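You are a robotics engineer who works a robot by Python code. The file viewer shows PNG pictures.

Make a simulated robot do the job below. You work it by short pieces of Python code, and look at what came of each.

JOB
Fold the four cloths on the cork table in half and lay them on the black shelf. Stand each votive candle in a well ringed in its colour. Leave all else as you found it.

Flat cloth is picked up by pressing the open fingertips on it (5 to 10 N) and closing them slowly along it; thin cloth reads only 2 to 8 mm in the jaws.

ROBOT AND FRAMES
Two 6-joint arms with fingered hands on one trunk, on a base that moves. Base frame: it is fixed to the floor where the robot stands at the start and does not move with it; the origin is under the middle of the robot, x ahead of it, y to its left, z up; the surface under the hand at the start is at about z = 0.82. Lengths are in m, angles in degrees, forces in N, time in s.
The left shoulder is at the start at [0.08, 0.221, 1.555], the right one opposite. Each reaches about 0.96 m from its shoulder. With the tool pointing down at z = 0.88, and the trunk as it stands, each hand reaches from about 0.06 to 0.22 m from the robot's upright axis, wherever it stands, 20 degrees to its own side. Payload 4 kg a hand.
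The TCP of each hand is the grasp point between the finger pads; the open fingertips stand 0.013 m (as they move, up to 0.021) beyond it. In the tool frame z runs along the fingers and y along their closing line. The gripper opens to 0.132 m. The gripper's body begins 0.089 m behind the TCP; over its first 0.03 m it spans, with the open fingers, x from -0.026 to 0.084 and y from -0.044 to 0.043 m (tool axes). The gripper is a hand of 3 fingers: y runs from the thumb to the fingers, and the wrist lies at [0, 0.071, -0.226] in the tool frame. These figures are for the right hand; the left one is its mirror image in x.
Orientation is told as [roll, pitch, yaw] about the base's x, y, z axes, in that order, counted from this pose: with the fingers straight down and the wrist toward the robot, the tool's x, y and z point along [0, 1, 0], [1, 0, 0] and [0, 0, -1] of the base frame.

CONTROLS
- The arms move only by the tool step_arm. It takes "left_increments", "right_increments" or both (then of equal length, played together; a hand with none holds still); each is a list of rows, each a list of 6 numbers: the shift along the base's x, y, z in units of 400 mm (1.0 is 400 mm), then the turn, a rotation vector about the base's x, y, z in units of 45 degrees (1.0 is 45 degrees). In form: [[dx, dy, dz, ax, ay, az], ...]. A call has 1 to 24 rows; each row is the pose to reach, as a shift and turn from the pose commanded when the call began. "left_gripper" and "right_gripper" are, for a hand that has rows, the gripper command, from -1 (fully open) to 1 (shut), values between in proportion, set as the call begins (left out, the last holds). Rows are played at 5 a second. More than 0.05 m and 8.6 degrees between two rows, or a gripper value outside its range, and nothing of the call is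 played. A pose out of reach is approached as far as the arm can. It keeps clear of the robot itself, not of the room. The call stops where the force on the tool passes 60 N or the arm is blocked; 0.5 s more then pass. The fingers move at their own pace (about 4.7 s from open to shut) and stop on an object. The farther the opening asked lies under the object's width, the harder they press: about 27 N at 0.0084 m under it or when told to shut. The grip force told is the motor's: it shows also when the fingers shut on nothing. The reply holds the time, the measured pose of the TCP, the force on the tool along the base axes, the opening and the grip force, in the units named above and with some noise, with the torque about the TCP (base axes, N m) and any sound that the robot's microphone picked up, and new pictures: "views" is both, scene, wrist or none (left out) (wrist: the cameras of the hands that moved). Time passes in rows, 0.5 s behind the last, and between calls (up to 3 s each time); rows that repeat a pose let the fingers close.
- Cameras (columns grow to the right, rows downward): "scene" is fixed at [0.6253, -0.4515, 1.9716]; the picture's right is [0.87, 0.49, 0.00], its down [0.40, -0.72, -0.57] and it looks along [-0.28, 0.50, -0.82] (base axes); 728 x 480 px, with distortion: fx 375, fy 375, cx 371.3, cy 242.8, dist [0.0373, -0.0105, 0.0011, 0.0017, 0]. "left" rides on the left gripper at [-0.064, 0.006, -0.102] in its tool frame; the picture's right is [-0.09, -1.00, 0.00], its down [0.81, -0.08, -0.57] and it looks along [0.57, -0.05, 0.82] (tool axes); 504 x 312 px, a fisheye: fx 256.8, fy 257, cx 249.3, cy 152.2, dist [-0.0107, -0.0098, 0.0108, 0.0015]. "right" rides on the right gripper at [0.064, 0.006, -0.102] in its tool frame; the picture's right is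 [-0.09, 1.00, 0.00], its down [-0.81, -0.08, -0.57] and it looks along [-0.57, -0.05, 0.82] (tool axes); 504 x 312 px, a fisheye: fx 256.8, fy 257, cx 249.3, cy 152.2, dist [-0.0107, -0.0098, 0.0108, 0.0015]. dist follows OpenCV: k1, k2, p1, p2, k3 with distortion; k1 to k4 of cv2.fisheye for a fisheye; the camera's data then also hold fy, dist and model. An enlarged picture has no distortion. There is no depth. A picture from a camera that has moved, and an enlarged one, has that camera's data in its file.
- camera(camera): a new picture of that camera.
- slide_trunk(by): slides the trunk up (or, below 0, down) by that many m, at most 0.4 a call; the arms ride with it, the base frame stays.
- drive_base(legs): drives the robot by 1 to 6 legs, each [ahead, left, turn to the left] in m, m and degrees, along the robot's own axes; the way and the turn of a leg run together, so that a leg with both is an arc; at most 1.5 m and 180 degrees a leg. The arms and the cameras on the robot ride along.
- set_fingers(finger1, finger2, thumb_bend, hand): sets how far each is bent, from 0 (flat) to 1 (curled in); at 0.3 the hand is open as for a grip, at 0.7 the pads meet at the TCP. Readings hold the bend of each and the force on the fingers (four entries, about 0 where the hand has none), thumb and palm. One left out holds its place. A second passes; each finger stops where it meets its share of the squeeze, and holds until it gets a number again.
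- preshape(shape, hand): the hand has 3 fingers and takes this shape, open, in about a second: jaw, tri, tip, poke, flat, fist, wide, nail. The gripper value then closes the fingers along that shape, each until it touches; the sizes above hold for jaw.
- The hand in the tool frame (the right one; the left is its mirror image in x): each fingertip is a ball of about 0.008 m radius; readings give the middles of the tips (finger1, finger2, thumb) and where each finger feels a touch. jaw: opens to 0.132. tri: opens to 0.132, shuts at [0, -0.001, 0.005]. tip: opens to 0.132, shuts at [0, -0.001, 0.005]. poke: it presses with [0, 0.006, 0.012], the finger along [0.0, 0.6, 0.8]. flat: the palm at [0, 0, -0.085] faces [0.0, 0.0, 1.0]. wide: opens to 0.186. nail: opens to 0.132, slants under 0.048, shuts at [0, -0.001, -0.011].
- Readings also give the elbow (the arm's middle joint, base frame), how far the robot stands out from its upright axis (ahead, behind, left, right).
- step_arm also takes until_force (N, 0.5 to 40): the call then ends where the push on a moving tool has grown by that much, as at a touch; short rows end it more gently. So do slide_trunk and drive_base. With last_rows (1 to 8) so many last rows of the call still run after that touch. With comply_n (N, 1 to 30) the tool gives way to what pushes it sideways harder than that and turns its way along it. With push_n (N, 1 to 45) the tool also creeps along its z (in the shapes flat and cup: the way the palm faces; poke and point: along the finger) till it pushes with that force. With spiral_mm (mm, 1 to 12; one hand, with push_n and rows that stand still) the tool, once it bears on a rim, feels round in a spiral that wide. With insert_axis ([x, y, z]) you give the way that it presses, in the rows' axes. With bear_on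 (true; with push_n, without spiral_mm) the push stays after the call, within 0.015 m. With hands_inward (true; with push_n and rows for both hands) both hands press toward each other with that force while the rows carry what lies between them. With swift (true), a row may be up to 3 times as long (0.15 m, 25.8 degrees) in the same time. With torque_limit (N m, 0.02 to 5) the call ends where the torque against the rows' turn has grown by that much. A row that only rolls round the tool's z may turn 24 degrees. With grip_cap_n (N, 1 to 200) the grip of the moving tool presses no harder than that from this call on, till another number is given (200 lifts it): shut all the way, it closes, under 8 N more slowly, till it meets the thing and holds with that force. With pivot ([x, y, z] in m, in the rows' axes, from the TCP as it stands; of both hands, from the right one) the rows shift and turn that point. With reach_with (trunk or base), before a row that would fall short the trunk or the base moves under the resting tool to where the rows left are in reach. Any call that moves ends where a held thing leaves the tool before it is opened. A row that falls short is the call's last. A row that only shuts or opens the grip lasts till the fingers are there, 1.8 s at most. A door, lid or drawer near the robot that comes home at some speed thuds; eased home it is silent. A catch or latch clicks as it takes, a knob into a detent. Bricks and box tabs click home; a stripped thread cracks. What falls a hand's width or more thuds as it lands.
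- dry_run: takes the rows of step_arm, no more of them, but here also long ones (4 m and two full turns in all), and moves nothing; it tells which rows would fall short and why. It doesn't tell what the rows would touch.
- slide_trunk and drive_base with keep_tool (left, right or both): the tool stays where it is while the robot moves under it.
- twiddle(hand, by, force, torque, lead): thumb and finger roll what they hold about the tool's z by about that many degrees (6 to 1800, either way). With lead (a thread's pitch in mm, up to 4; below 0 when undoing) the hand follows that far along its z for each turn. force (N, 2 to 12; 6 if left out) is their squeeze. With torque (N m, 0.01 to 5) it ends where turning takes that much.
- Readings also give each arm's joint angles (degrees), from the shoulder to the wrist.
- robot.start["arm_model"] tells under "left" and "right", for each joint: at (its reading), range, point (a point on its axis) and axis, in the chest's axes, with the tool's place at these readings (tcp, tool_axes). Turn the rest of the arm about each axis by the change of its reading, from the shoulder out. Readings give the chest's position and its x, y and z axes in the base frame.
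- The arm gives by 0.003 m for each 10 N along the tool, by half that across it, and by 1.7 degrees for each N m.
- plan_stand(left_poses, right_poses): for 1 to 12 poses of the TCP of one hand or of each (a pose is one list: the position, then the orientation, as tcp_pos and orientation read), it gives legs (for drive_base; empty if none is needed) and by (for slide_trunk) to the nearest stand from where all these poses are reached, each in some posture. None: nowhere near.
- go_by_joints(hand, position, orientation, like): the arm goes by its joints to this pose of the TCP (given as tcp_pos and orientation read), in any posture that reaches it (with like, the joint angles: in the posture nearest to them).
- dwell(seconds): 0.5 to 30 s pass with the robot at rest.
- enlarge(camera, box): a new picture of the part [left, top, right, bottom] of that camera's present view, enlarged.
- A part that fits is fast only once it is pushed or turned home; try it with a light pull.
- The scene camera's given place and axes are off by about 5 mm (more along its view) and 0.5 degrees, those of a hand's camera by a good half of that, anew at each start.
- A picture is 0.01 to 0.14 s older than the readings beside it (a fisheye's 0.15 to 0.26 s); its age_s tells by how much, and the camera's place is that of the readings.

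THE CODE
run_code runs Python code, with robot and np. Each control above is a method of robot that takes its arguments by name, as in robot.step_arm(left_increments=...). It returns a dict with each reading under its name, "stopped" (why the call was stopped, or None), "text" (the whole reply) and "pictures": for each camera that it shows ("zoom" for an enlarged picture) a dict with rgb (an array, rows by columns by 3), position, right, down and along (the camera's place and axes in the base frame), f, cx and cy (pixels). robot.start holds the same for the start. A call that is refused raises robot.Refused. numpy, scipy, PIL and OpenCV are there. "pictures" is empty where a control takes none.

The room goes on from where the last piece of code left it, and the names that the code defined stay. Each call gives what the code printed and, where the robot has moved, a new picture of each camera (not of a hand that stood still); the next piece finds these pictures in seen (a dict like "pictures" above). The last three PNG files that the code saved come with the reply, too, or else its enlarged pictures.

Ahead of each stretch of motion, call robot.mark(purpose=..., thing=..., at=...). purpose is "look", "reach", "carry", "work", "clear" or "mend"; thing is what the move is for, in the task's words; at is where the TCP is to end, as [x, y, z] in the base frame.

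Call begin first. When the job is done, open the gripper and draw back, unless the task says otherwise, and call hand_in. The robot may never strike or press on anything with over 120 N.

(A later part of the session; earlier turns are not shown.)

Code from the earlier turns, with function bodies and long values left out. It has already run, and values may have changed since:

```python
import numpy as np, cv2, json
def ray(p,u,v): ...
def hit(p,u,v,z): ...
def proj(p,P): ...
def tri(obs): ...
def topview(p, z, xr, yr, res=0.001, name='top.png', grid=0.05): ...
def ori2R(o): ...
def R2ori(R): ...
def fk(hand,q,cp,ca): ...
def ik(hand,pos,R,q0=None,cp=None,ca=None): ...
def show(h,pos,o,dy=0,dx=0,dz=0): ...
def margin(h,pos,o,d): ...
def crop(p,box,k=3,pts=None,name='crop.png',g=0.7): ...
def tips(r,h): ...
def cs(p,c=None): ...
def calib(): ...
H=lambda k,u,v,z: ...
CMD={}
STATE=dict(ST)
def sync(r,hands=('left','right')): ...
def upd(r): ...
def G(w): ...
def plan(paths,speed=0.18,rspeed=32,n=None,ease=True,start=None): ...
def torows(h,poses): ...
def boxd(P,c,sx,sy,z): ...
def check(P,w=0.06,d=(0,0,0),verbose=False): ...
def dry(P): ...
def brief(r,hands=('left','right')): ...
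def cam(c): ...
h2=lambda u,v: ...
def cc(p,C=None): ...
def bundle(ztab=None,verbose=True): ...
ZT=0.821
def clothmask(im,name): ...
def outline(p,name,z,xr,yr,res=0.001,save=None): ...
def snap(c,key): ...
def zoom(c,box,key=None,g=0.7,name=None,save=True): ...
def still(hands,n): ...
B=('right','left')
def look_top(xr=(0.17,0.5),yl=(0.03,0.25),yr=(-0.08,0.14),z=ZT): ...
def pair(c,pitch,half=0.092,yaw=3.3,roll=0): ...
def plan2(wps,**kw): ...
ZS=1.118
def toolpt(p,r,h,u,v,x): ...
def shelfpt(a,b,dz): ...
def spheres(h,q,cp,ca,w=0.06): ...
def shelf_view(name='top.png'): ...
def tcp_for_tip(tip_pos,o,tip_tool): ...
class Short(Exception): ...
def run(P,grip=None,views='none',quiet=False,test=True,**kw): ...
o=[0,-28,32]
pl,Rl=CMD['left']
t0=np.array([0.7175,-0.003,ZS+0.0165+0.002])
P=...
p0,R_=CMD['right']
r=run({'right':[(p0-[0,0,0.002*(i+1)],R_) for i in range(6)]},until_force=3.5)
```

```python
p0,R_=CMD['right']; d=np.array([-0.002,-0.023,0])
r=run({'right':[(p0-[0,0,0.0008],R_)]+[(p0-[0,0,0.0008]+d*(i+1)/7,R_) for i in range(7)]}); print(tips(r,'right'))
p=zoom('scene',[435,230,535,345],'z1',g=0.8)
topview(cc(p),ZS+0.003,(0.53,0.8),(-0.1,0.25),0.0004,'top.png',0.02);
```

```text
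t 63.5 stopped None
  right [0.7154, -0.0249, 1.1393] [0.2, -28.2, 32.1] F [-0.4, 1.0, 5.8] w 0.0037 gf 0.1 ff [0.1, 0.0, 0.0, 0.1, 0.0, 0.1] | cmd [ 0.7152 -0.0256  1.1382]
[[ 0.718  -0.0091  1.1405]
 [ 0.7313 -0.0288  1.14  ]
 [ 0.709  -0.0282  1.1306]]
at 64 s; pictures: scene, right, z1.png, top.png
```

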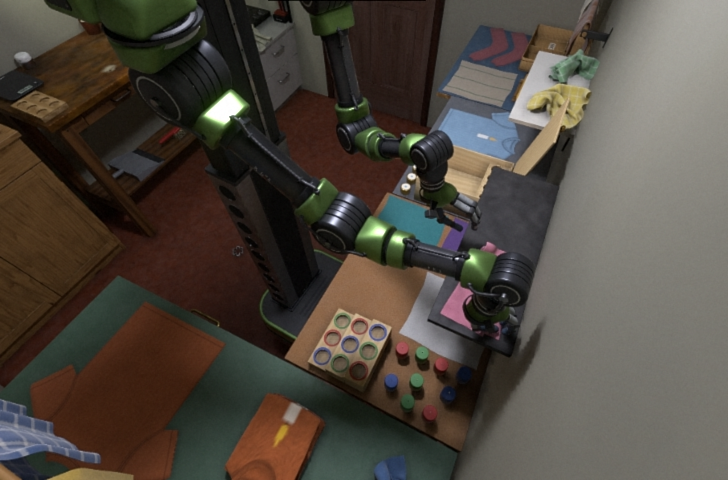

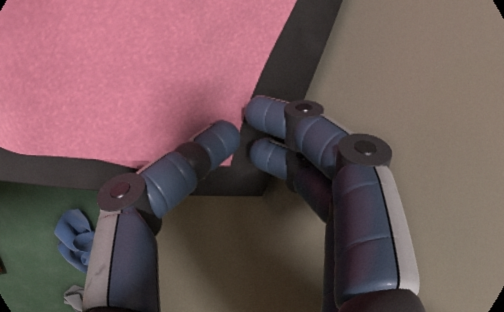

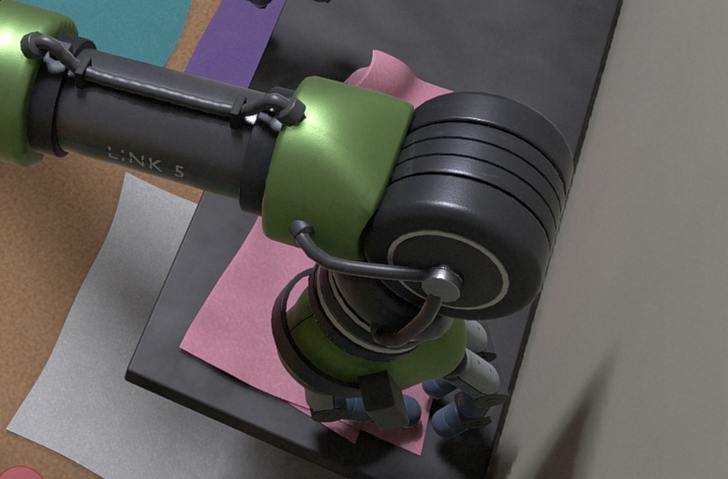

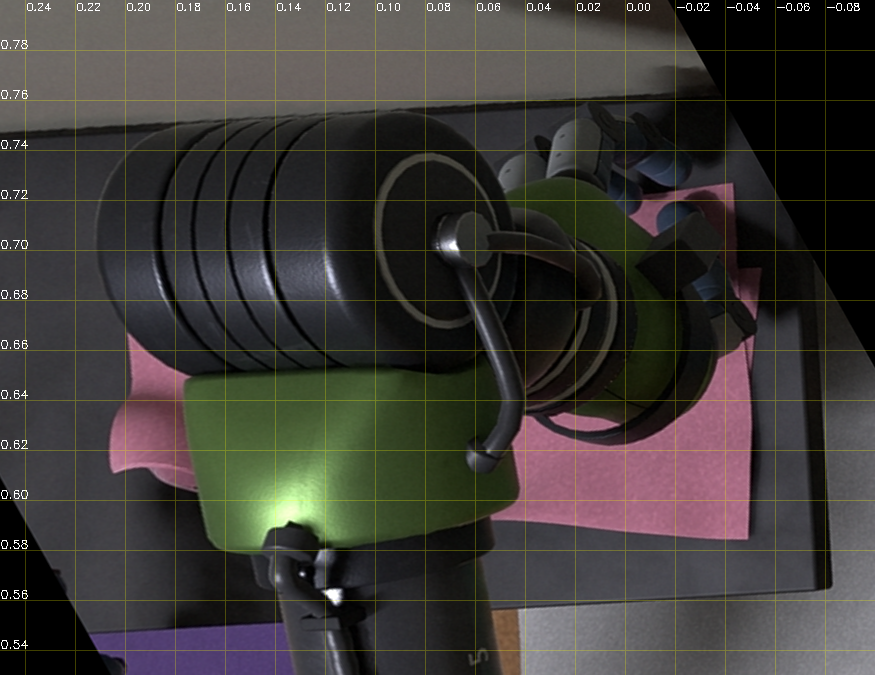

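```python
p0,R_=CMD['right']; d=np.array([-0.011,-0.002,0.0003])
r=run({'right':[(p0+d*(i+1)/4,R_) for i in range(4)]}); print(tips(r,'right'))
p=zoom('scene',[435,230,535,345],'z1',g=0.8)
topview(cc(p),ZS+0.003,(0.53,0.8),(-0.1,0.25),0.0004,'top.png',0.02);
```

```text
t 64.7 stopped None
  right [0.7046, -0.0279, 1.1398] [0.1, -28.2, 32.2] F [0.2, 0.2, 4.9] w 0.0044 gf 0.1 ff [0.0, 0.0, 0.0, 0.0, 0.0, 0.0] | cmd [ 0.7042 -0.0276  1.1385]
[[ 0.7072 -0.0121  1.141 ]
 [ 0.7205 -0.0318  1.1406]
 [ 0.6982 -0.0325  1.1314]]
at 65 s; pictures: scene, right, z1.png, top.png
```

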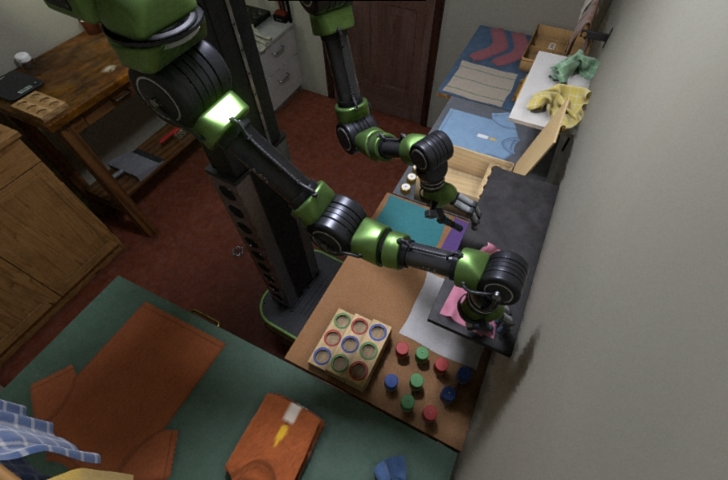

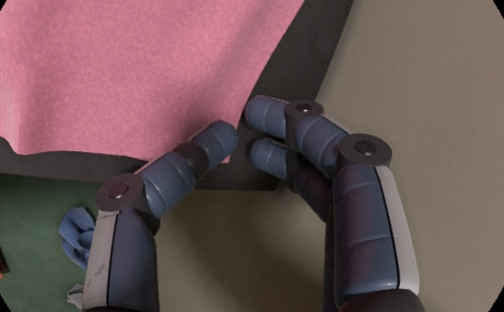

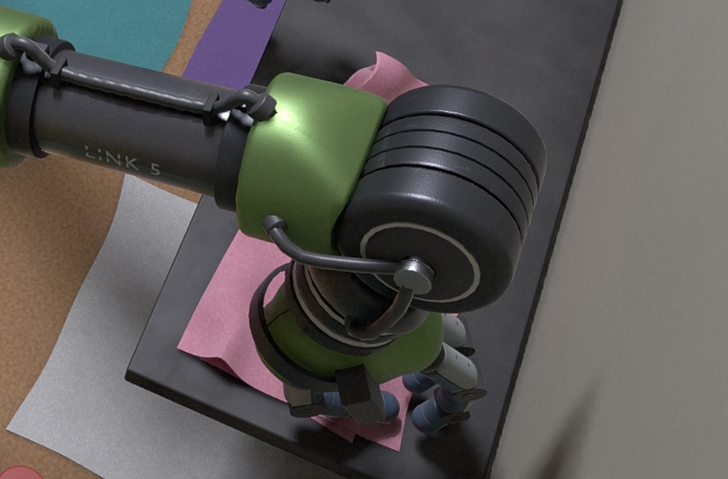

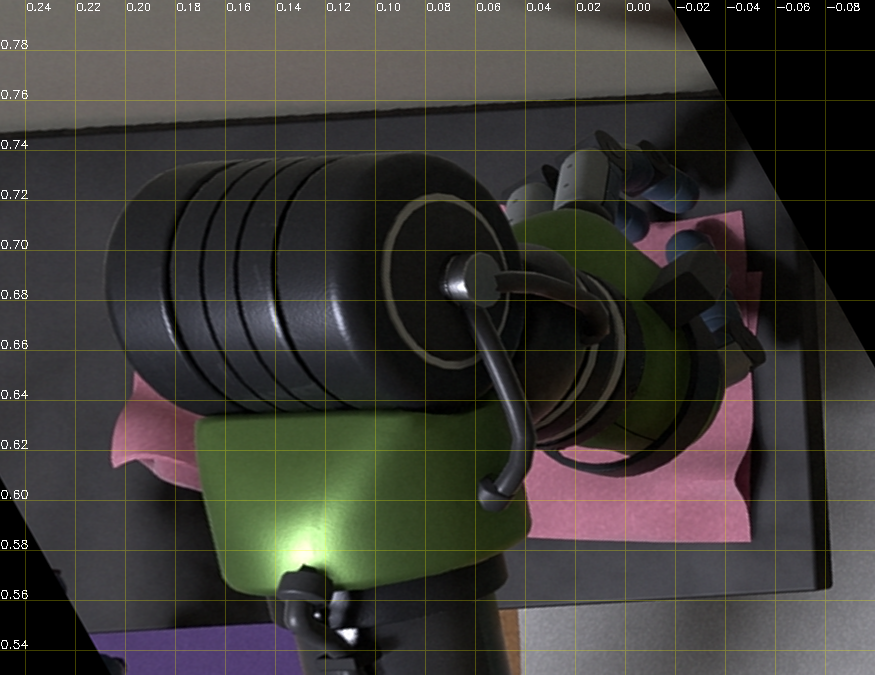

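```python
th=np.array([0,-0.029,0.004]); od=[0,-32,3.0]
tR=np.array([0.505,0.002,ZT+0.009]); tL=np.array([0.496,0.187,ZT+0.009])
dR=tcp_for_tip(tR,od,th); dL=tcp_for_tip(tL,od,th)
robot.mark(purpose='clear',thing='pink cloth',at=[0.49,0.0,1.15])
p0,R_=CMD['right']; pl,Rl=CMD['left']
P=plan({'right':[(p0+[-0.005,0,0.022],[0,-33,31]),(shelfpt(0.05,0.065,0.06),[0,-48,14]),([0.50,-0.005,1.16],[0,-51,3])],
        'left':[(pl+[-0.002,0,0],Rl),(pl+[-0.02,0,0],[0,-50,3]),([0.49,0.185,1.16],[0,-51,3])]},speed=0.13,rspeed=26)
check(P,0.03)
r=run(P,grip=G(0.04))
p=zoom('scene',[435,230,535,345],'z1',g=0.8)
topview(cc(p),ZS+0.003,(0.53,0.8),(-0.1,0.25),0.0004,'top.png',0.02);
zoom('left',[80,0,300,160],'z2',g=0.5);
```

```text
right 12 rows; err 0.0000 0.0 wristmargin 0.4 {'shelf': (0.005, 0.0, 'thumb'), 'box': (0.503, 11.0, 'cam'), 'wall': (0.02, 0.0, 'fing')} q end [ -13.   -4.    0.  124.   -3. -109.    9.]
left 12 rows; err 0.0000 0.0 wristmargin 2.9 {'shelf': (0.032, 0.0, 'thumb'), 'box': (0.285, 0.0, 'elbow'), 'wall': (0.177, 0.0, 'fing')} q end [ -29.    1.    0.  118.   -6. -109.   29.]
t 68.3 stopped None
  right [0.5, -0.0047, 1.1593] [0.2, -50.8, 2.5] F [-1.8, -1.2, 0.2] w 0.0399 gf 0.1 ff [0.1, 0.1, 0.0, 0.1, 0.1, 0.1] | cmd [ 0.5   -0.005  1.16 ]
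  left [0.4891, 0.1839, 1.1625] [0.0, -51.2, 3.2] F [-0.8, 1.0, -1.0] w 0.0398 gf 0.1 ff [0.0, 0.0, 0.1, 0.0, 0.1, 0.0] | cmd [0.49  0.185 1.16 ]
at 68 s; pictures: scene, right, left, z1.png, top.png, z2.png
```

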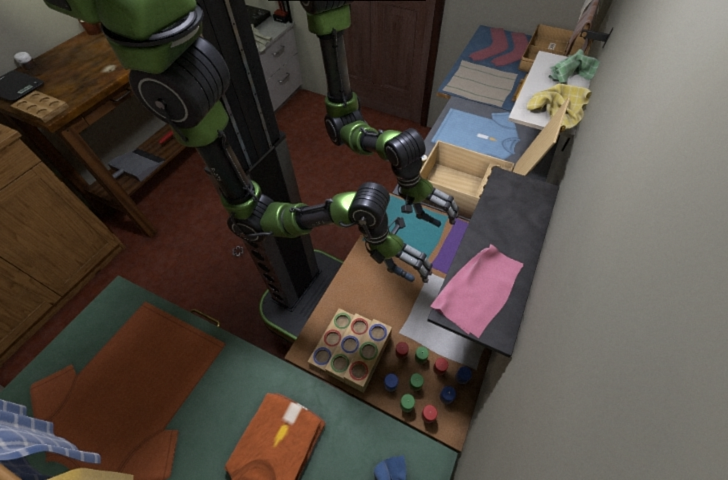

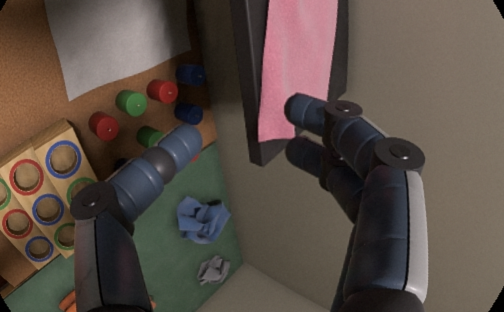

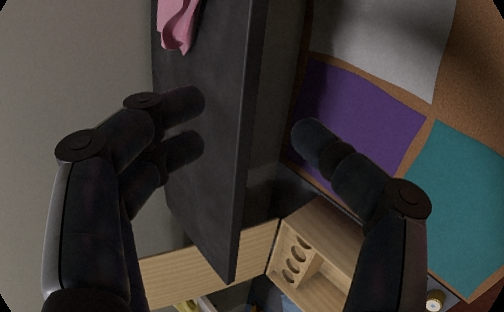

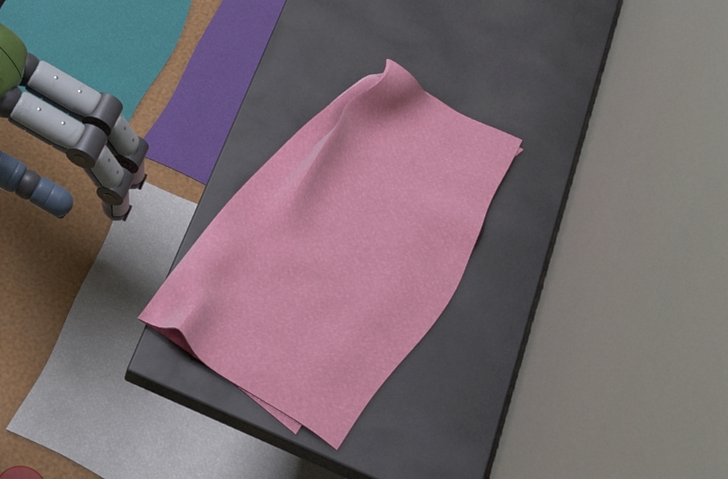

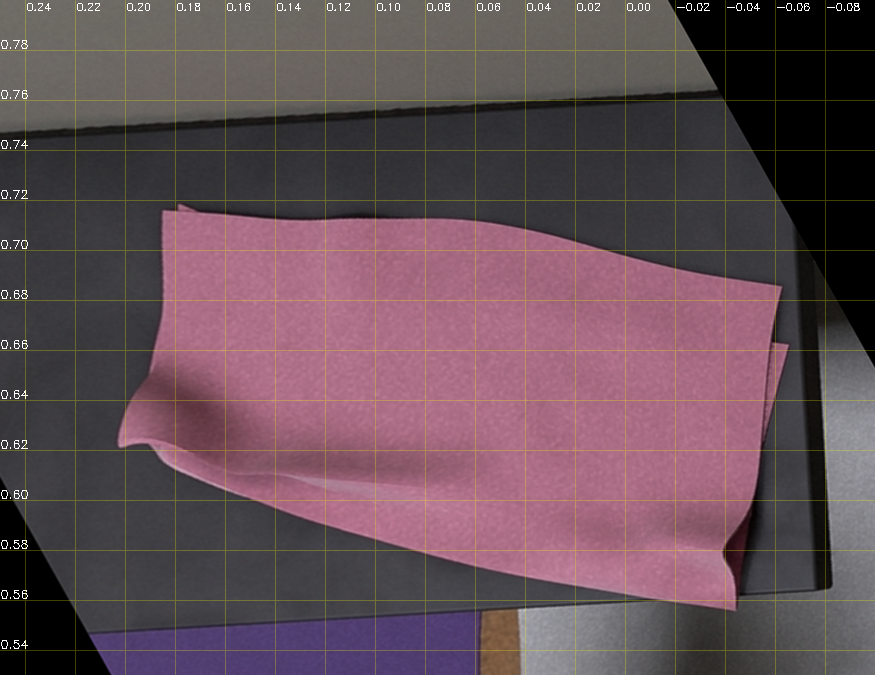

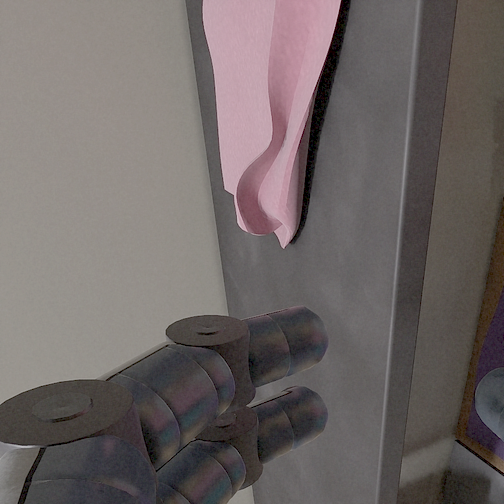

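```python
o=[0,-43,8]
t0=np.array([0.648,-0.036,1.1305]); d=np.array([0.03,0.013,0])
robot.mark(purpose='mend',thing='pink cloth',at=tcp_for_tip(t0+d,o,th).round(3).tolist())
P=plan({'right':[(tcp_for_tip([0.555,-0.025,1.16],[0,-52,5],th),[0,-52,5]),(tcp_for_tip(t0+[-0.015,0,0.025],[0,-46,8],th),[0,-46,8]),(tcp_for_tip(t0+[0,0,0.005],o,th),o)]},speed=0.12)
check(P,0.04)
r=run(P)
p0,R_=CMD['right']
r=run({'right':[(p0-[0,0,0.002*(i+1)],R_) for i in range(6)]},until_force=3.5); print(tips(r,'right'))
p0,R_=CMD['right']; z=np.array([0,0,-0.0007])
r=run({'right':[(p0+z,R_)]+[(p0+z+d*(i+1)/7,R_) for i in range(7)]}); print(tips(r,'right'))
p=zoom('scene',[435,230,535,345],'z1',g=0.8)
topview(cc(p),ZS+0.003,(0.53,0.8),(-0.1,0.25),0.0004,'top.png',0.02);
```

```text
right 10 rows; err 0.0000 0.0 wristmargin 2.7 {'shelf': (0.008, 9.0, 'thumb'), 'box': (0.508, 0.0, 'cam'), 'wall': (0.066, 9.0, 'fing')} q end [  -4.   24.    0.   90.   -0. -111.   -4.]
t 70.7 stopped None
  right [0.6667, -0.0332, 1.1572] [-0.3, -42.9, 7.9] F [-2.0, -1.5, 0.2] w 0.0399 gf 0.1 ff [0.0, 0.1, 0.0, 0.0, 0.0, 0.1] | cmd [ 0.6663 -0.0334  1.1582]
t 72.2 stopped stopped in row 5 (right hand): the force on the tool changed by as much as was asked; the commanded pose now lies on the row's line, as far along as the tool got
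  right [0.6665, -0.033, 1.1531] [-0.4, -42.8, 8.0] F [-1.3, -1.0, 2.8] w 0.0386 gf 0.0 ff [0.0, 0.1, 0.0, 0.1, 0.0, 0.1] | cmd [ 0.6665 -0.033   1.1531]
[[ 0.689  -0.0179  1.1674]
 [ 0.6916 -0.0413  1.1686]
 [ 0.649  -0.0359  1.1323]]
t 74.5 stopped None
  right [0.6961, -0.0198, 1.1543] [-0.5, -42.7, 8.2] F [-3.3, -2.9, 5.0] w 0.0381 gf 0.1 ff [0.0, 0.0, 0.0, 0.1, 0.1, 0.0] | cmd [ 0.6965 -0.02    1.1524]
[[ 0.7186 -0.0046  1.1685]
 [ 0.7212 -0.028   1.1698]
 [ 0.6792 -0.0218  1.1303]]
at 74 s; pictures: scene, right, z1.png, top.png
```

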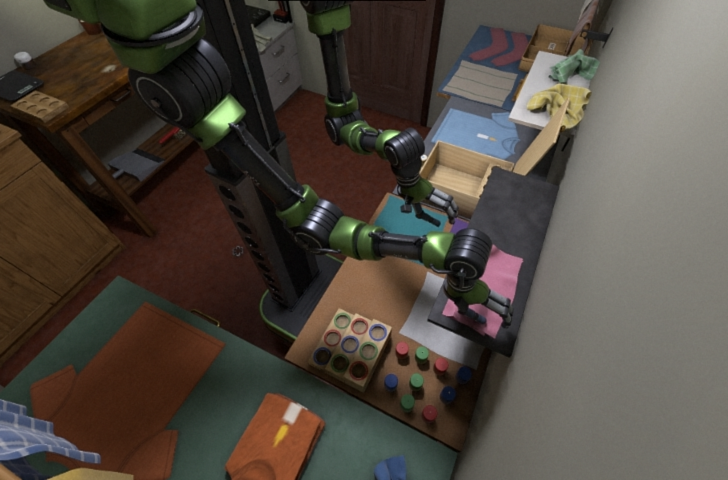

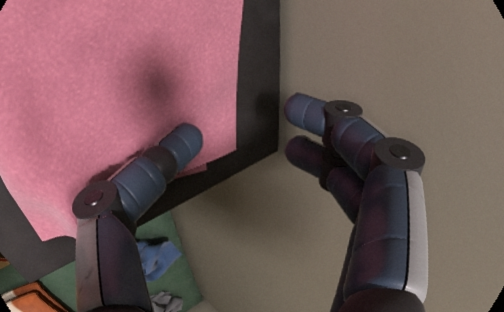

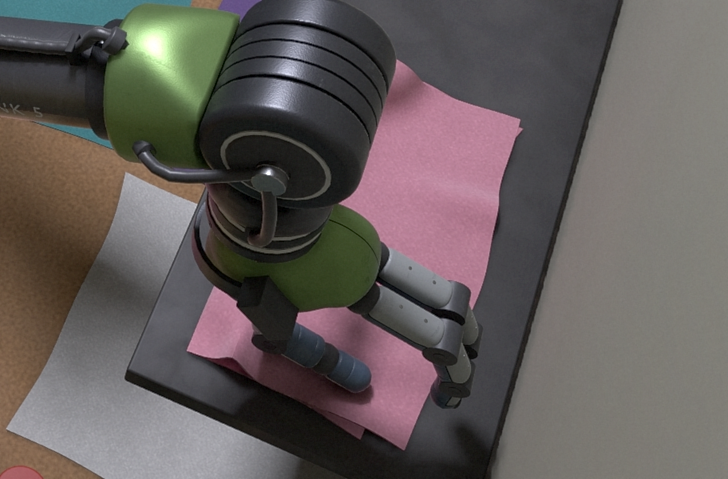

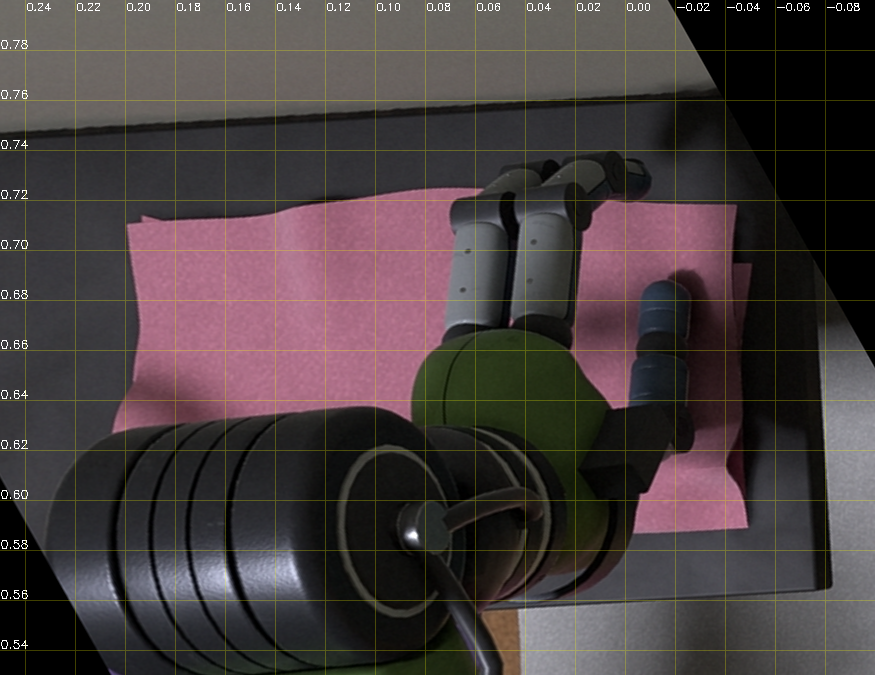

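```python
robot.mark(purpose='clear',thing='pink cloth',at=[0.495,-0.005,1.16])
p0,R_=CMD['right']
P=plan({'right':[(p0+[0,0,0.016],[0,-44,8]),(p0+[-0.06,0.003,0.03],[0,-50,6]),([0.50,-0.005,1.165],[0,-51,3])]},speed=0.14)
check(P,0.04); r=run(P)
p=zoom('scene',[435,230,535,345],'z1',g=0.8)
robot.mark(purpose='reach',thing='white cloth',at=((dR+dL)/2).round(3).tolist())
P=plan({'right':[([0.49,0.0,1.08],[0,-44,3]),([0.505,0.002,0.93],[0,-35,3]),(dR+[0,0,0.006],od)],
        'left':[([0.48,0.185,1.08],[0,-44,3]),([0.496,0.187,0.93],[0,-35,3]),(dL+[0,0,0.006],od)]},speed=0.14)
check(P,0.04); dry(P)
```

```text
right 10 rows; err 0.0000 0.0 wristmargin 3.4 {'shelf': (0.013, 0.0, 'thumb'), 'box': (0.506, 9.0, 'cam'), 'wall': (0.035, 0.0, 'fing')} q end [ -13.   -3.    0.  124.   -3. -110.    9.]
t 77.1 stopped None
  right [0.4999, -0.0053, 1.1646] [0.3, -51.0, 2.9] F [-2.2, -1.2, 0.2] w 0.0405 gf 0.0 ff [0.0, 0.2, 0.0, 0.0, 0.1, 0.1] | cmd [ 0.5   -0.005  1.165]
right 14 rows; err 0.0000 0.0 wristmargin 5.1 {'shelf': (0.038, 2.0, 'fing'), 'box': (0.414, 12.0, 'cam'), 'wall': (0.197, 13.0, 'fing')} q end [-12.  12.   0.  60.   1. -79.   9.]
left 14 rows; err 0.0000 0.0 wristmargin 6.6 {'shelf': (0.037, 2.0, 'fing'), 'box': (0.243, 13.0, 'cam2'), 'wall': (0.196, 13.0, 'fing')} q end [-22.  17.   0.  51.   4. -74.  24.]
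every row is in reach
left fingertips at the last pose, as now bent (base frame): [[0.544, 0.177, 0.869], [0.542, 0.2, 0.869], [0.495, 0.186, 0.839]]
right fingertips at the last pose, as now bent (base frame): [[0.553, 0.016, 0.865], [0.554, -0.008, 0.865], [0.505, 0.002, 0.836]]
at 77 s; pictures: scene, right, z1.png
```

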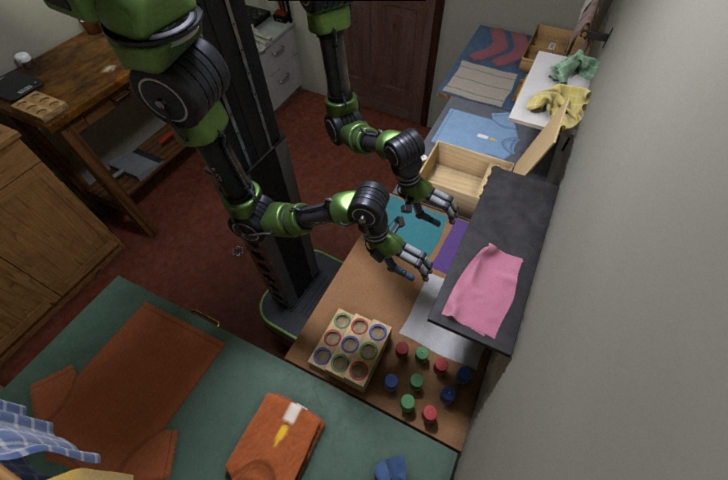

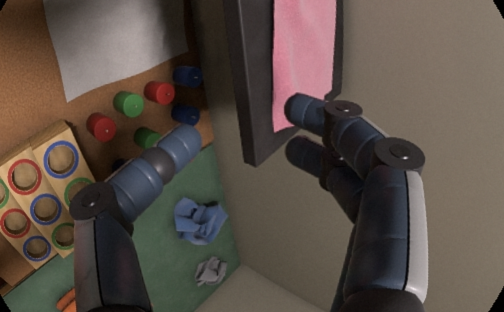

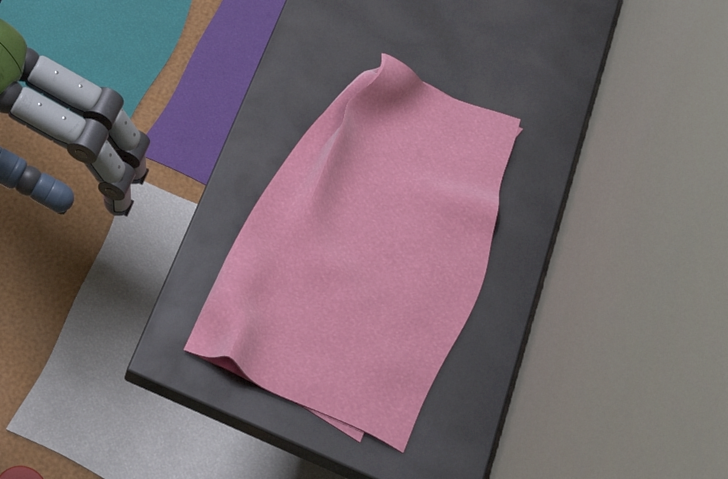

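```python
r=run(P)
robot.mark(purpose='work',thing='white cloth',at=((dR+dL)/2+[-0.21,0,0]).round(3).tolist())
r=run(still(B,7),push_n=4); print(tips(r,'right')[2],tips(r,'left')[2]); sync(r)
look_top((0.42,0.78),(0.03,0.25),(-0.08,0.14))
```

```text
t 81.0 stopped None
  right [0.5277, 0.0035, 0.8541] [0.2, -32.1, 2.9] F [-1.7, -1.0, 0.4] w 0.0405 gf 0.0 ff [0.1, 0.0, 0.0, 0.1, 0.0, 0.1] | cmd [0.5274 0.0032 0.8548]
  left [0.5169, 0.1874, 0.8573] [0.2, -32.5, 3.1] F [-0.5, 0.2, -0.2] w 0.0398 gf 0.0 ff [0.0, 0.1, 0.0, 0.1, 0.0, 0.1] | cmd [0.5184 0.1882 0.8548]
t 82.7 stopped None
  right [0.5296, 0.0027, 0.8524] [0.2, -32.2, 2.9] F [-1.3, -0.7, 0.3] w 0.0405 gf 0.0 ff [0.1, 0.0, 0.0, 0.0, 0.0, 0.0] | cmd [0.5274 0.0032 0.8548]
  left [0.5211, 0.1878, 0.8513] [0.2, -32.6, 3.1] F [-0.7, 0.5, -0.5] w 0.0398 gf 0.1 ff [0.0, 0.1, 0.0, 0.1, 0.0, 0.1] | cmd [0.5184 0.1882 0.8548]
[0.5075 0.0018 0.8331] [0.4991 0.1856 0.8318]
at 83 s; pictures: scene, right, left, top.png
```

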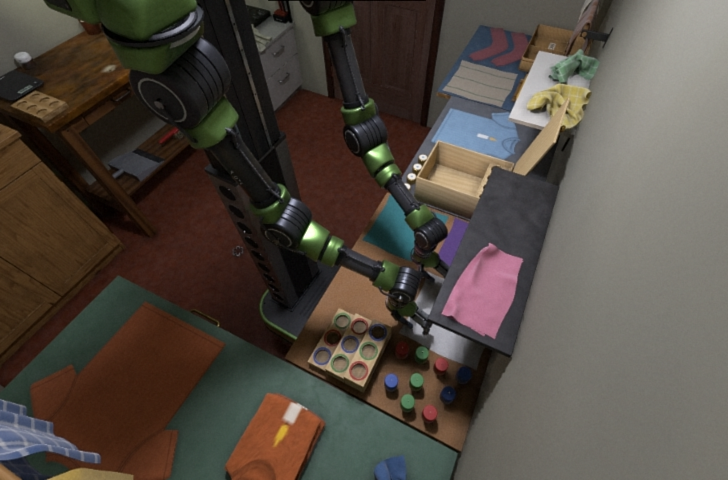

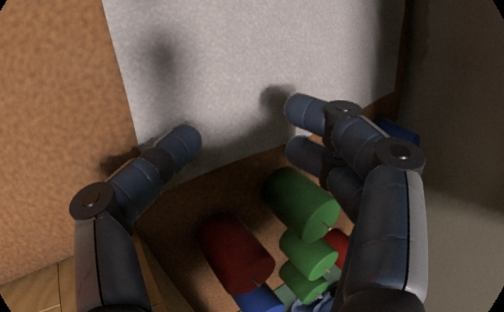

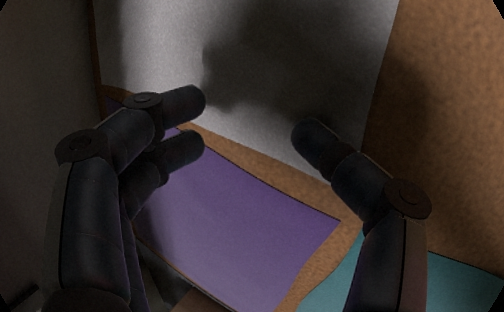

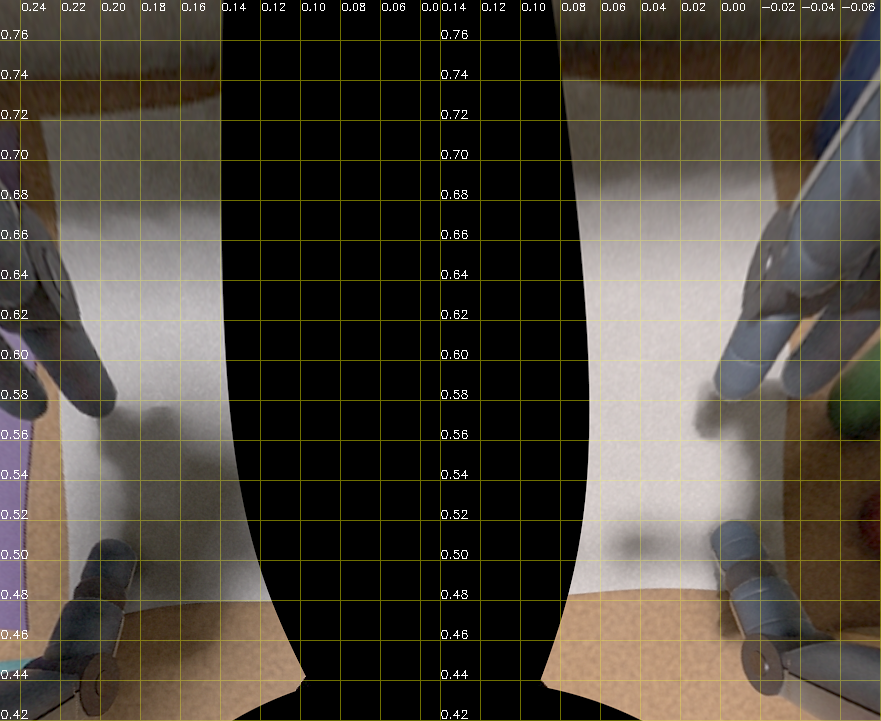

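```python
r=run({'right':[(CMD['right'][0]-[0,0,0.002*(i+1)],CMD['right'][1]) for i in range(2)],'left':[(CMD['left'][0]-[0,0,0.0015*(i+1)],CMD['left'][1]) for i in range(2)]})
print(tips(r,'right')[2],tips(r,'left')[2])
```

```text
t 83.7 stopped None
  right [0.5284, 0.0029, 0.849] [0.2, -32.0, 3.0] F [-3.7, -1.0, 5.1] w 0.0399 gf 0.0 ff [0.0, 0.0, 0.0, 0.0, 0.1, 0.0] | cmd [0.5296 0.0027 0.8484]
  left [0.5209, 0.1873, 0.849] [0.1, -32.5, 3.1] F [-1.3, 0.0, 1.2] w 0.0398 gf 0.0 ff [0.1, 0.0, 0.1, 0.1, 0.1, 0.1] | cmd [0.5211 0.1878 0.8483]
[0.5064 0.0015 0.8311] [0.4989 0.1851 0.8296]
at 84 s; pictures: scene, right
```

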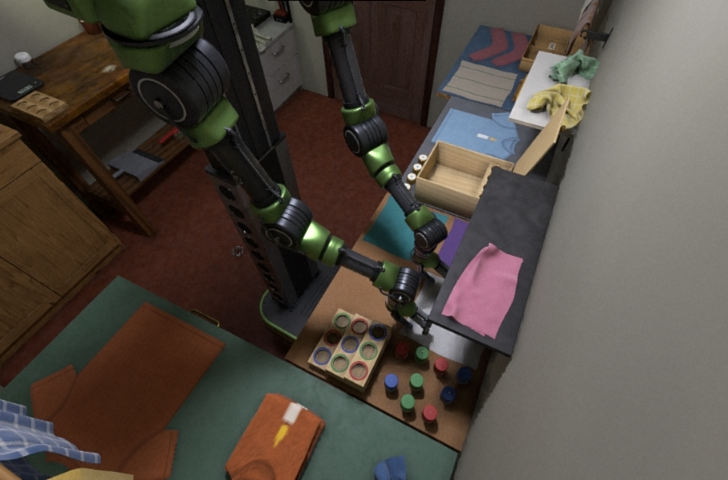

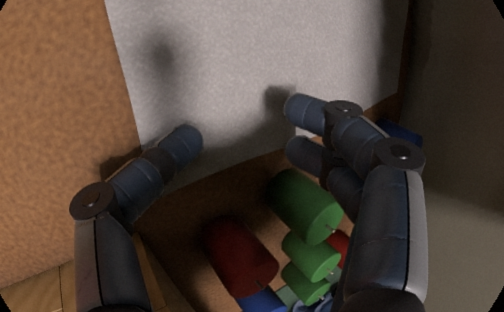

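```python
def line(d,n,ease_in=True,ease_out=True,hands=B,first=None):
    v=np.ones(n)
    if ease_in: v[0]=0.3;v[1]=0.7
    if ease_out: v[-1]=0.4
    s=np.cumsum(v)/v.sum()
    return {h:[(CMD[h][0]+(first[h] if first else 0)+np.array(d[h] if isinstance(d,dict) else d)*k,CMD[h][1]) for k in s] for h in hands}
P=line([-0.08,0,0],8,first={'right':np.zeros(3),'left':np.array([0,0,-0.0008])})
r=run(P,push_n=4.5); sync(r); print(tips(r,'right')[2],tips(r,'left')[2])
look_top((0.34,0.70),(0.03,0.25),(-0.08,0.14))
```

```text
Traceback (most recent call last):
  File "code51", line 9, in <module>
    r=run(P,push_n=4.5); sync(r); print(tips(r,'right')[2],tips(r,'left')[2])
  File "code42", line 23, in run
    sync(r,P.keys()); raise Short('off target: '+r['text'])
                      ^^^^^^^^^^^^^^^^^^^^^^^^^^^^^^^^^^^^^
Short: off target: time: 86.0
left_tcp_pos: [0.4657, 0.1853, 0.8388]
left_orientation: [-0.5, -33.9, 3.6]
left_force: [16.3, 3.0, 25.1]
left_wrist_torque: [-0.16, -0.14, -0.06]
left_opening: 0.0343
left_gripper_force: 0.1
left_shape: jaw
left_bend: [0.58, 0.58, 0.62]
left_finger forces: [0.0, 0.0, 0.0, 0.0, 0.1, 0.1]
left_fingertips: [[-0.0121, 0.0277, 0.0053], [0.0119, 0.0275, 0.0056], [0.0004, -0.0177, 0.0008]]
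left_joint angles: [-26.2, 7.1, 0.0, 62.8, 4.0, -74.4, 28.2]
left_elbow: [0.115, 0.333, 1.218]
right_tcp_pos: [0.4738, 0.0051, 0.84]
right_orientation: [0.1, -33.6, 3.0]
right_force: [15.3, -3.3, 24.8]
right_wrist_torque: [0.07, -0.14, 0.15]
right_opening: 0.035
right_gripper_force: 0.1
right_shape: jaw
right_bend: [0.58, 0.58, 0.62]
right_finger forces: [0.1, 0.0, 0.0, 0.0, 0.0, 0.1]
right_fingertips: [[0.0119, 0.0276, 0.006], [-0.0117, 0.0279, 0.0048], [-0.0005, -0.0177, 0.0009]]
right_joint angles: [-13.4, 3.3, 0.0, 68.2, 0.5, -77.7, 10.3]
right_elbow: [0.098, -0.058, 1.2129]
left joints allow a turn about the tool's z of: [220.0, -110.0]
right joints allow a turn about the tool's z of: [150.0, -180.0]
trunk travel left (down, up): [-0.837, 0.003]
robot x, y, heading: [-0.0376, 0.149, -0.1]
stands out: [0.56, 0.29, 0.3, 0.33]
chest position: [-0.0305, 0.1286, 1.5879]
chest axes: [[1.0, 0.0003, -0.0061], [-0.0003, 0.9999, 0.0129], [0.0061, -0.0129, 0.9999]]
at 86 s; pictures: scene, right, left
```

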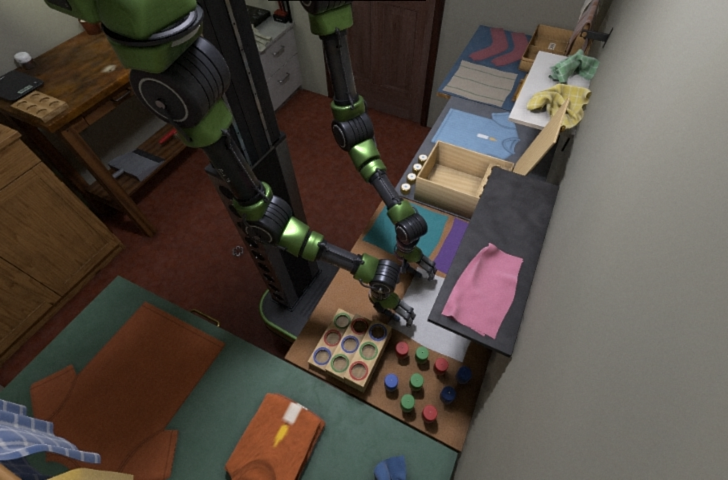

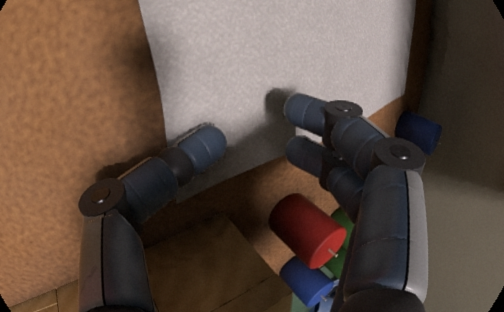

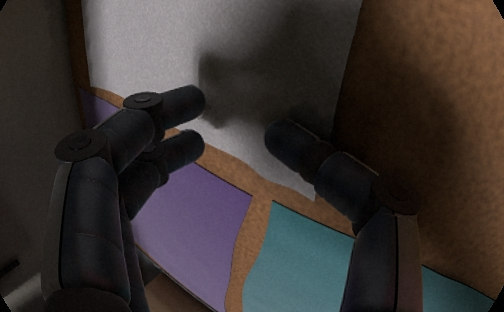

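```python
def rel(d,n=3,hands=B,**kw):
    a={h+'_increments':[(np.r_[np.array(d[h] if isinstance(d,dict) else d)*(i+1)/n/0.4,0,0,0]).tolist() for i in range(n)] for h in hands}
    r=robot.step_arm(**a,**kw); upd(r); sync(r,hands); brief(r,hands); return r
r=rel([-0.012,0,0.009],2); print(tips(r,'right')[2],tips(r,'left')[2])
look_top((0.34,0.70),(0.03,0.25),(-0.08,0.14))
```

```text
t 87.0 stopped None
  right [0.4594, 0.0049, 0.8487] [0.3, -33.4, 2.9] F [12.3, -1.0, 22.0] w 0.0379 gf 0.0 ff [0.0, 0.0, 0.0, 0.0, 0.0, 0.1] | cmd [0.4594 0.0049 0.8487]
  left [0.4513, 0.1852, 0.8463] [-0.5, -33.7, 3.6] F [13.8, 1.2, 21.0] w 0.0379 gf 0.1 ff [0.1, 0.0, 0.0, 0.0, 0.0, 0.0] | cmd [0.4513 0.1852 0.8463]
[0.4394 0.0035 0.83  ] [0.4316 0.1839 0.8301]
at 87 s; pictures: scene, right, left, top.png
```

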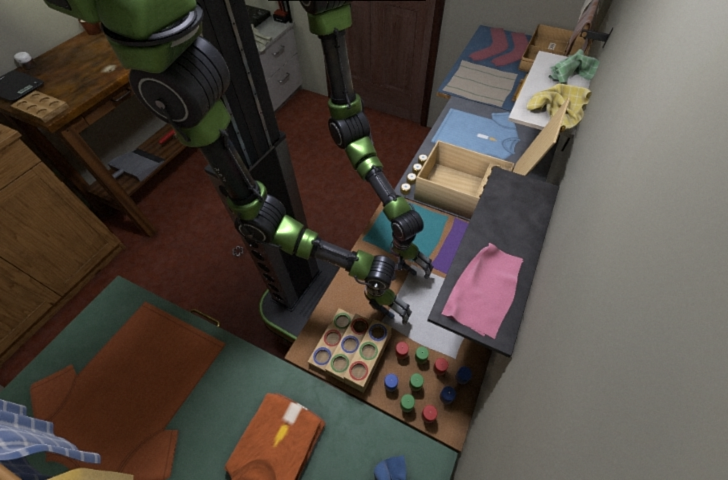

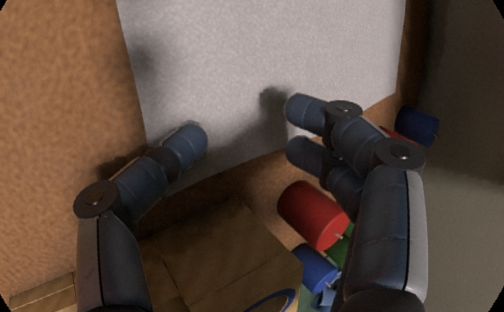

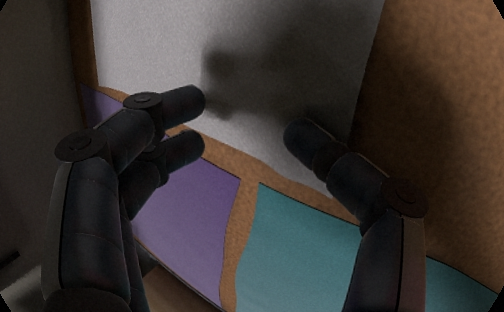

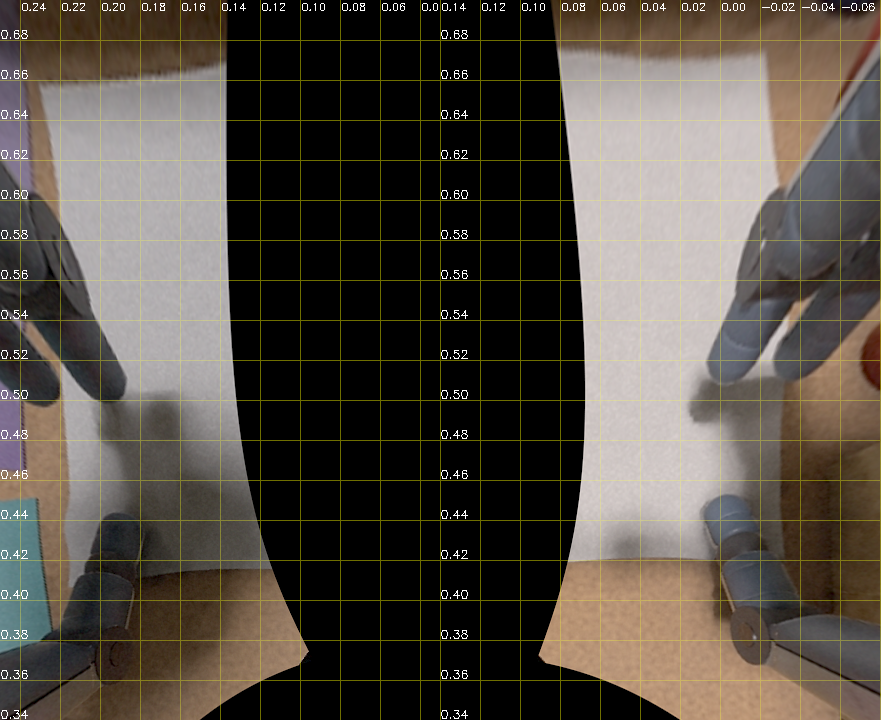

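```python
r=rel({'right':[-0.02,0,0.0045],'left':[-0.02,0,0.0055]},2); print(tips(r,'right')[2],tips(r,'left')[2])
```

```text
t 88.0 stopped None
  right [0.4376, 0.0045, 0.8515] [0.2, -33.1, 2.9] F [11.4, -1.4, 19.9] w 0.0415 gf 0.1 ff [0.0, 0.1, 0.0, 0.0, 0.1, 0.0] | cmd [0.4376 0.0045 0.8515]
  left [0.4291, 0.1858, 0.8508] [-0.4, -33.4, 3.5] F [10.7, 0.4, 17.9] w 0.0417 gf 0.1 ff [0.0, 0.1, 0.1, 0.1, 0.0, 0.1] | cmd [0.4291 0.1858 0.8508]
[0.4141 0.0027 0.8308] [0.4053 0.1844 0.8298]
at 88 s; pictures: scene, right, left
```

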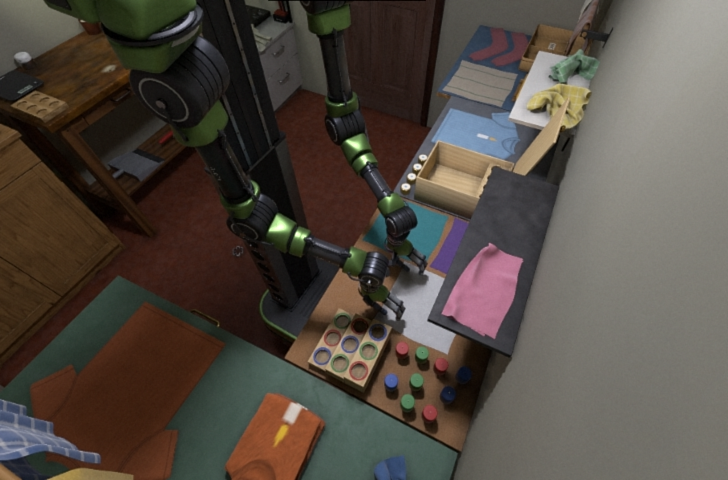

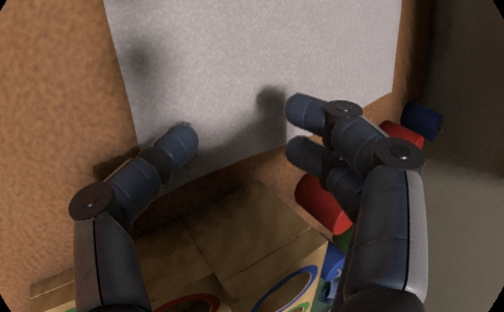

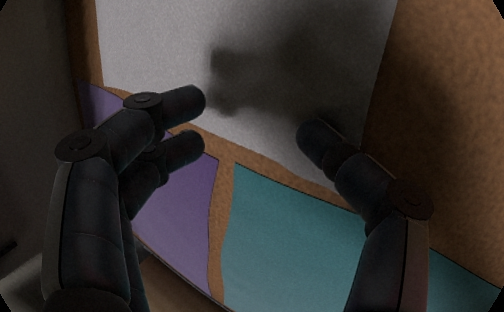

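```python
P=line([-0.115,0,0],9,first={'right':np.array([0,0,0.0036]),'left':np.array([0,0,0.0032])})
r=run(P); sync(r); print(tips(r,'right')[2],tips(r,'left')[2])
look_top((0.22,0.58),(0.03,0.25),(-0.08,0.14))
```

```text
t 90.5 stopped None
  right [0.3182, 0.0035, 0.8511] [0.2, -32.6, 3.0] F [5.6, -2.2, 10.7] w 0.0401 gf 0.0 ff [0.0, 0.0, 0.0, 0.0, 0.0, 0.0] | cmd [0.3226 0.0045 0.8551]
  left [0.3107, 0.1863, 0.8505] [-0.2, -32.9, 3.4] F [8.0, -0.7, 10.8] w 0.0399 gf 0.1 ff [0.1, 0.0, 0.0, 0.1, 0.1, 0.0] | cmd [0.3141 0.1858 0.854 ]
[0.2949 0.0022 0.8311] [0.2878 0.1852 0.8305]
at 90 s; pictures: scene, right, left, top.png
```

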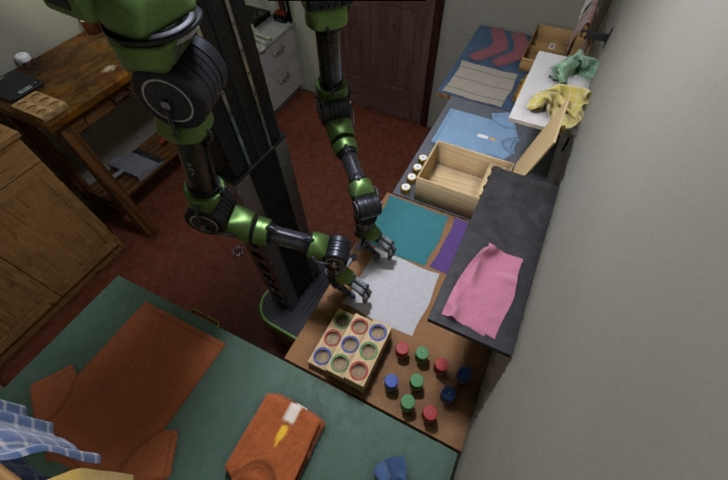

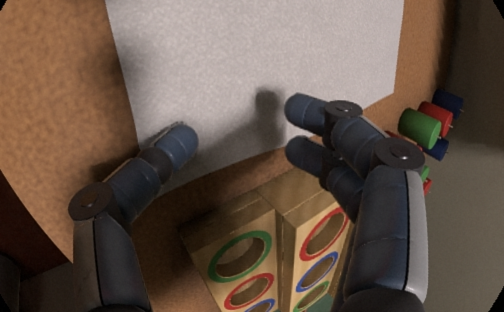

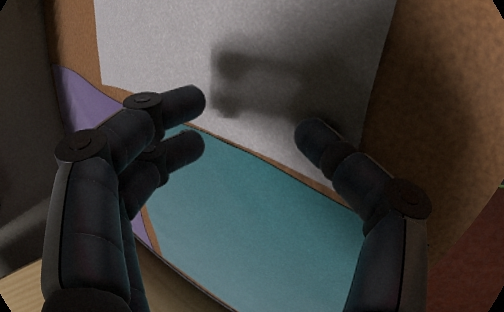

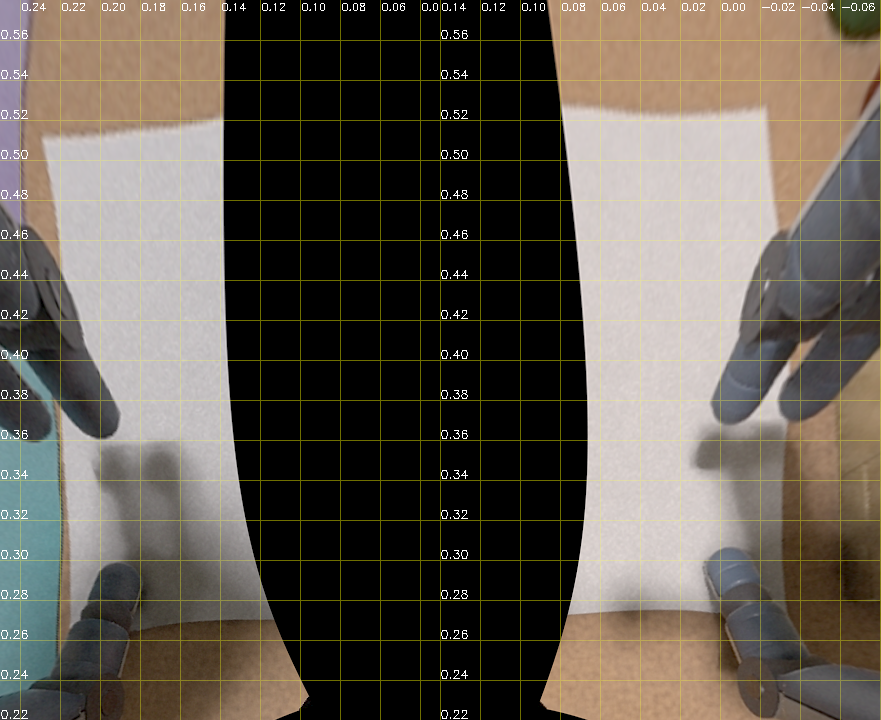

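```python
def to_mid(PR,PL,yaw,w=0.036):
    zt=ZT+0.013+0.004
    wp={}
    for h,T in(('right',PR),('left',PL)):
        p0,R_=CMD[h]; T=np.array([T[0],T[1],zt])
        wp[h]=[(p0+[0,0,0.016],R_),((p0+T)/2+[0,0,0.022],[0,-16,yaw]),(T+[0,0,0.012],[0,-3,yaw]),(T+[0,0,0.003],[0,0,yaw])]
    return plan(wp,speed=0.09,rspeed=22)
robot.mark(purpose='reach',thing='white cloth',at=[0.395,0.095,0.835])
PR=np.array([0.400,0.003]);PL=np.array([0.3905,0.187]);yaw=3.0
P=to_mid(PR,PL,yaw); check(P,0.04)
r=run(P); sync(r)
look_top((0.22,0.58),(0.03,0.25),(-0.08,0.14))
```

```text
right 11 rows; err 0.0000 0.0 wristmargin 6.4 {'shelf': (0.047, 10.0, 'wrist'), 'box': (0.404, 0.0, 'cam'), 'wall': (0.247, 10.0, 'wrist')} q end [ -12.   14.    0.   55.    6. -108.    9.]
left 11 rows; err 0.0000 0.0 wristmargin 12.6 {'shelf': (0.046, 10.0, 'wrist'), 'box': (0.237, 3.0, 'cam2'), 'wall': (0.24, 10.0, 'wrist')} q end [ -22.   18.    0.   48.   16. -102.   22.]
t 93.5 stopped None
  right [0.3956, 0.0031, 0.8369] [-0.2, 0.6, 3.0] F [0.2, 0.1, 0.9] w 0.0396 gf 0.0 ff [0.0, 0.1, 0.0, 0.0, 0.0, 0.0] | cmd [0.4   0.003 0.841]
  left [0.3868, 0.1888, 0.8355] [0.3, 0.6, 2.9] F [0.1, -0.3, 0.7] w 0.0401 gf 0.1 ff [0.0, 0.0, 0.0, 0.1, 0.1, 0.1] | cmd [0.3905 0.187  0.841 ]
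at 93 s; pictures: scene, right, left, top.png
```

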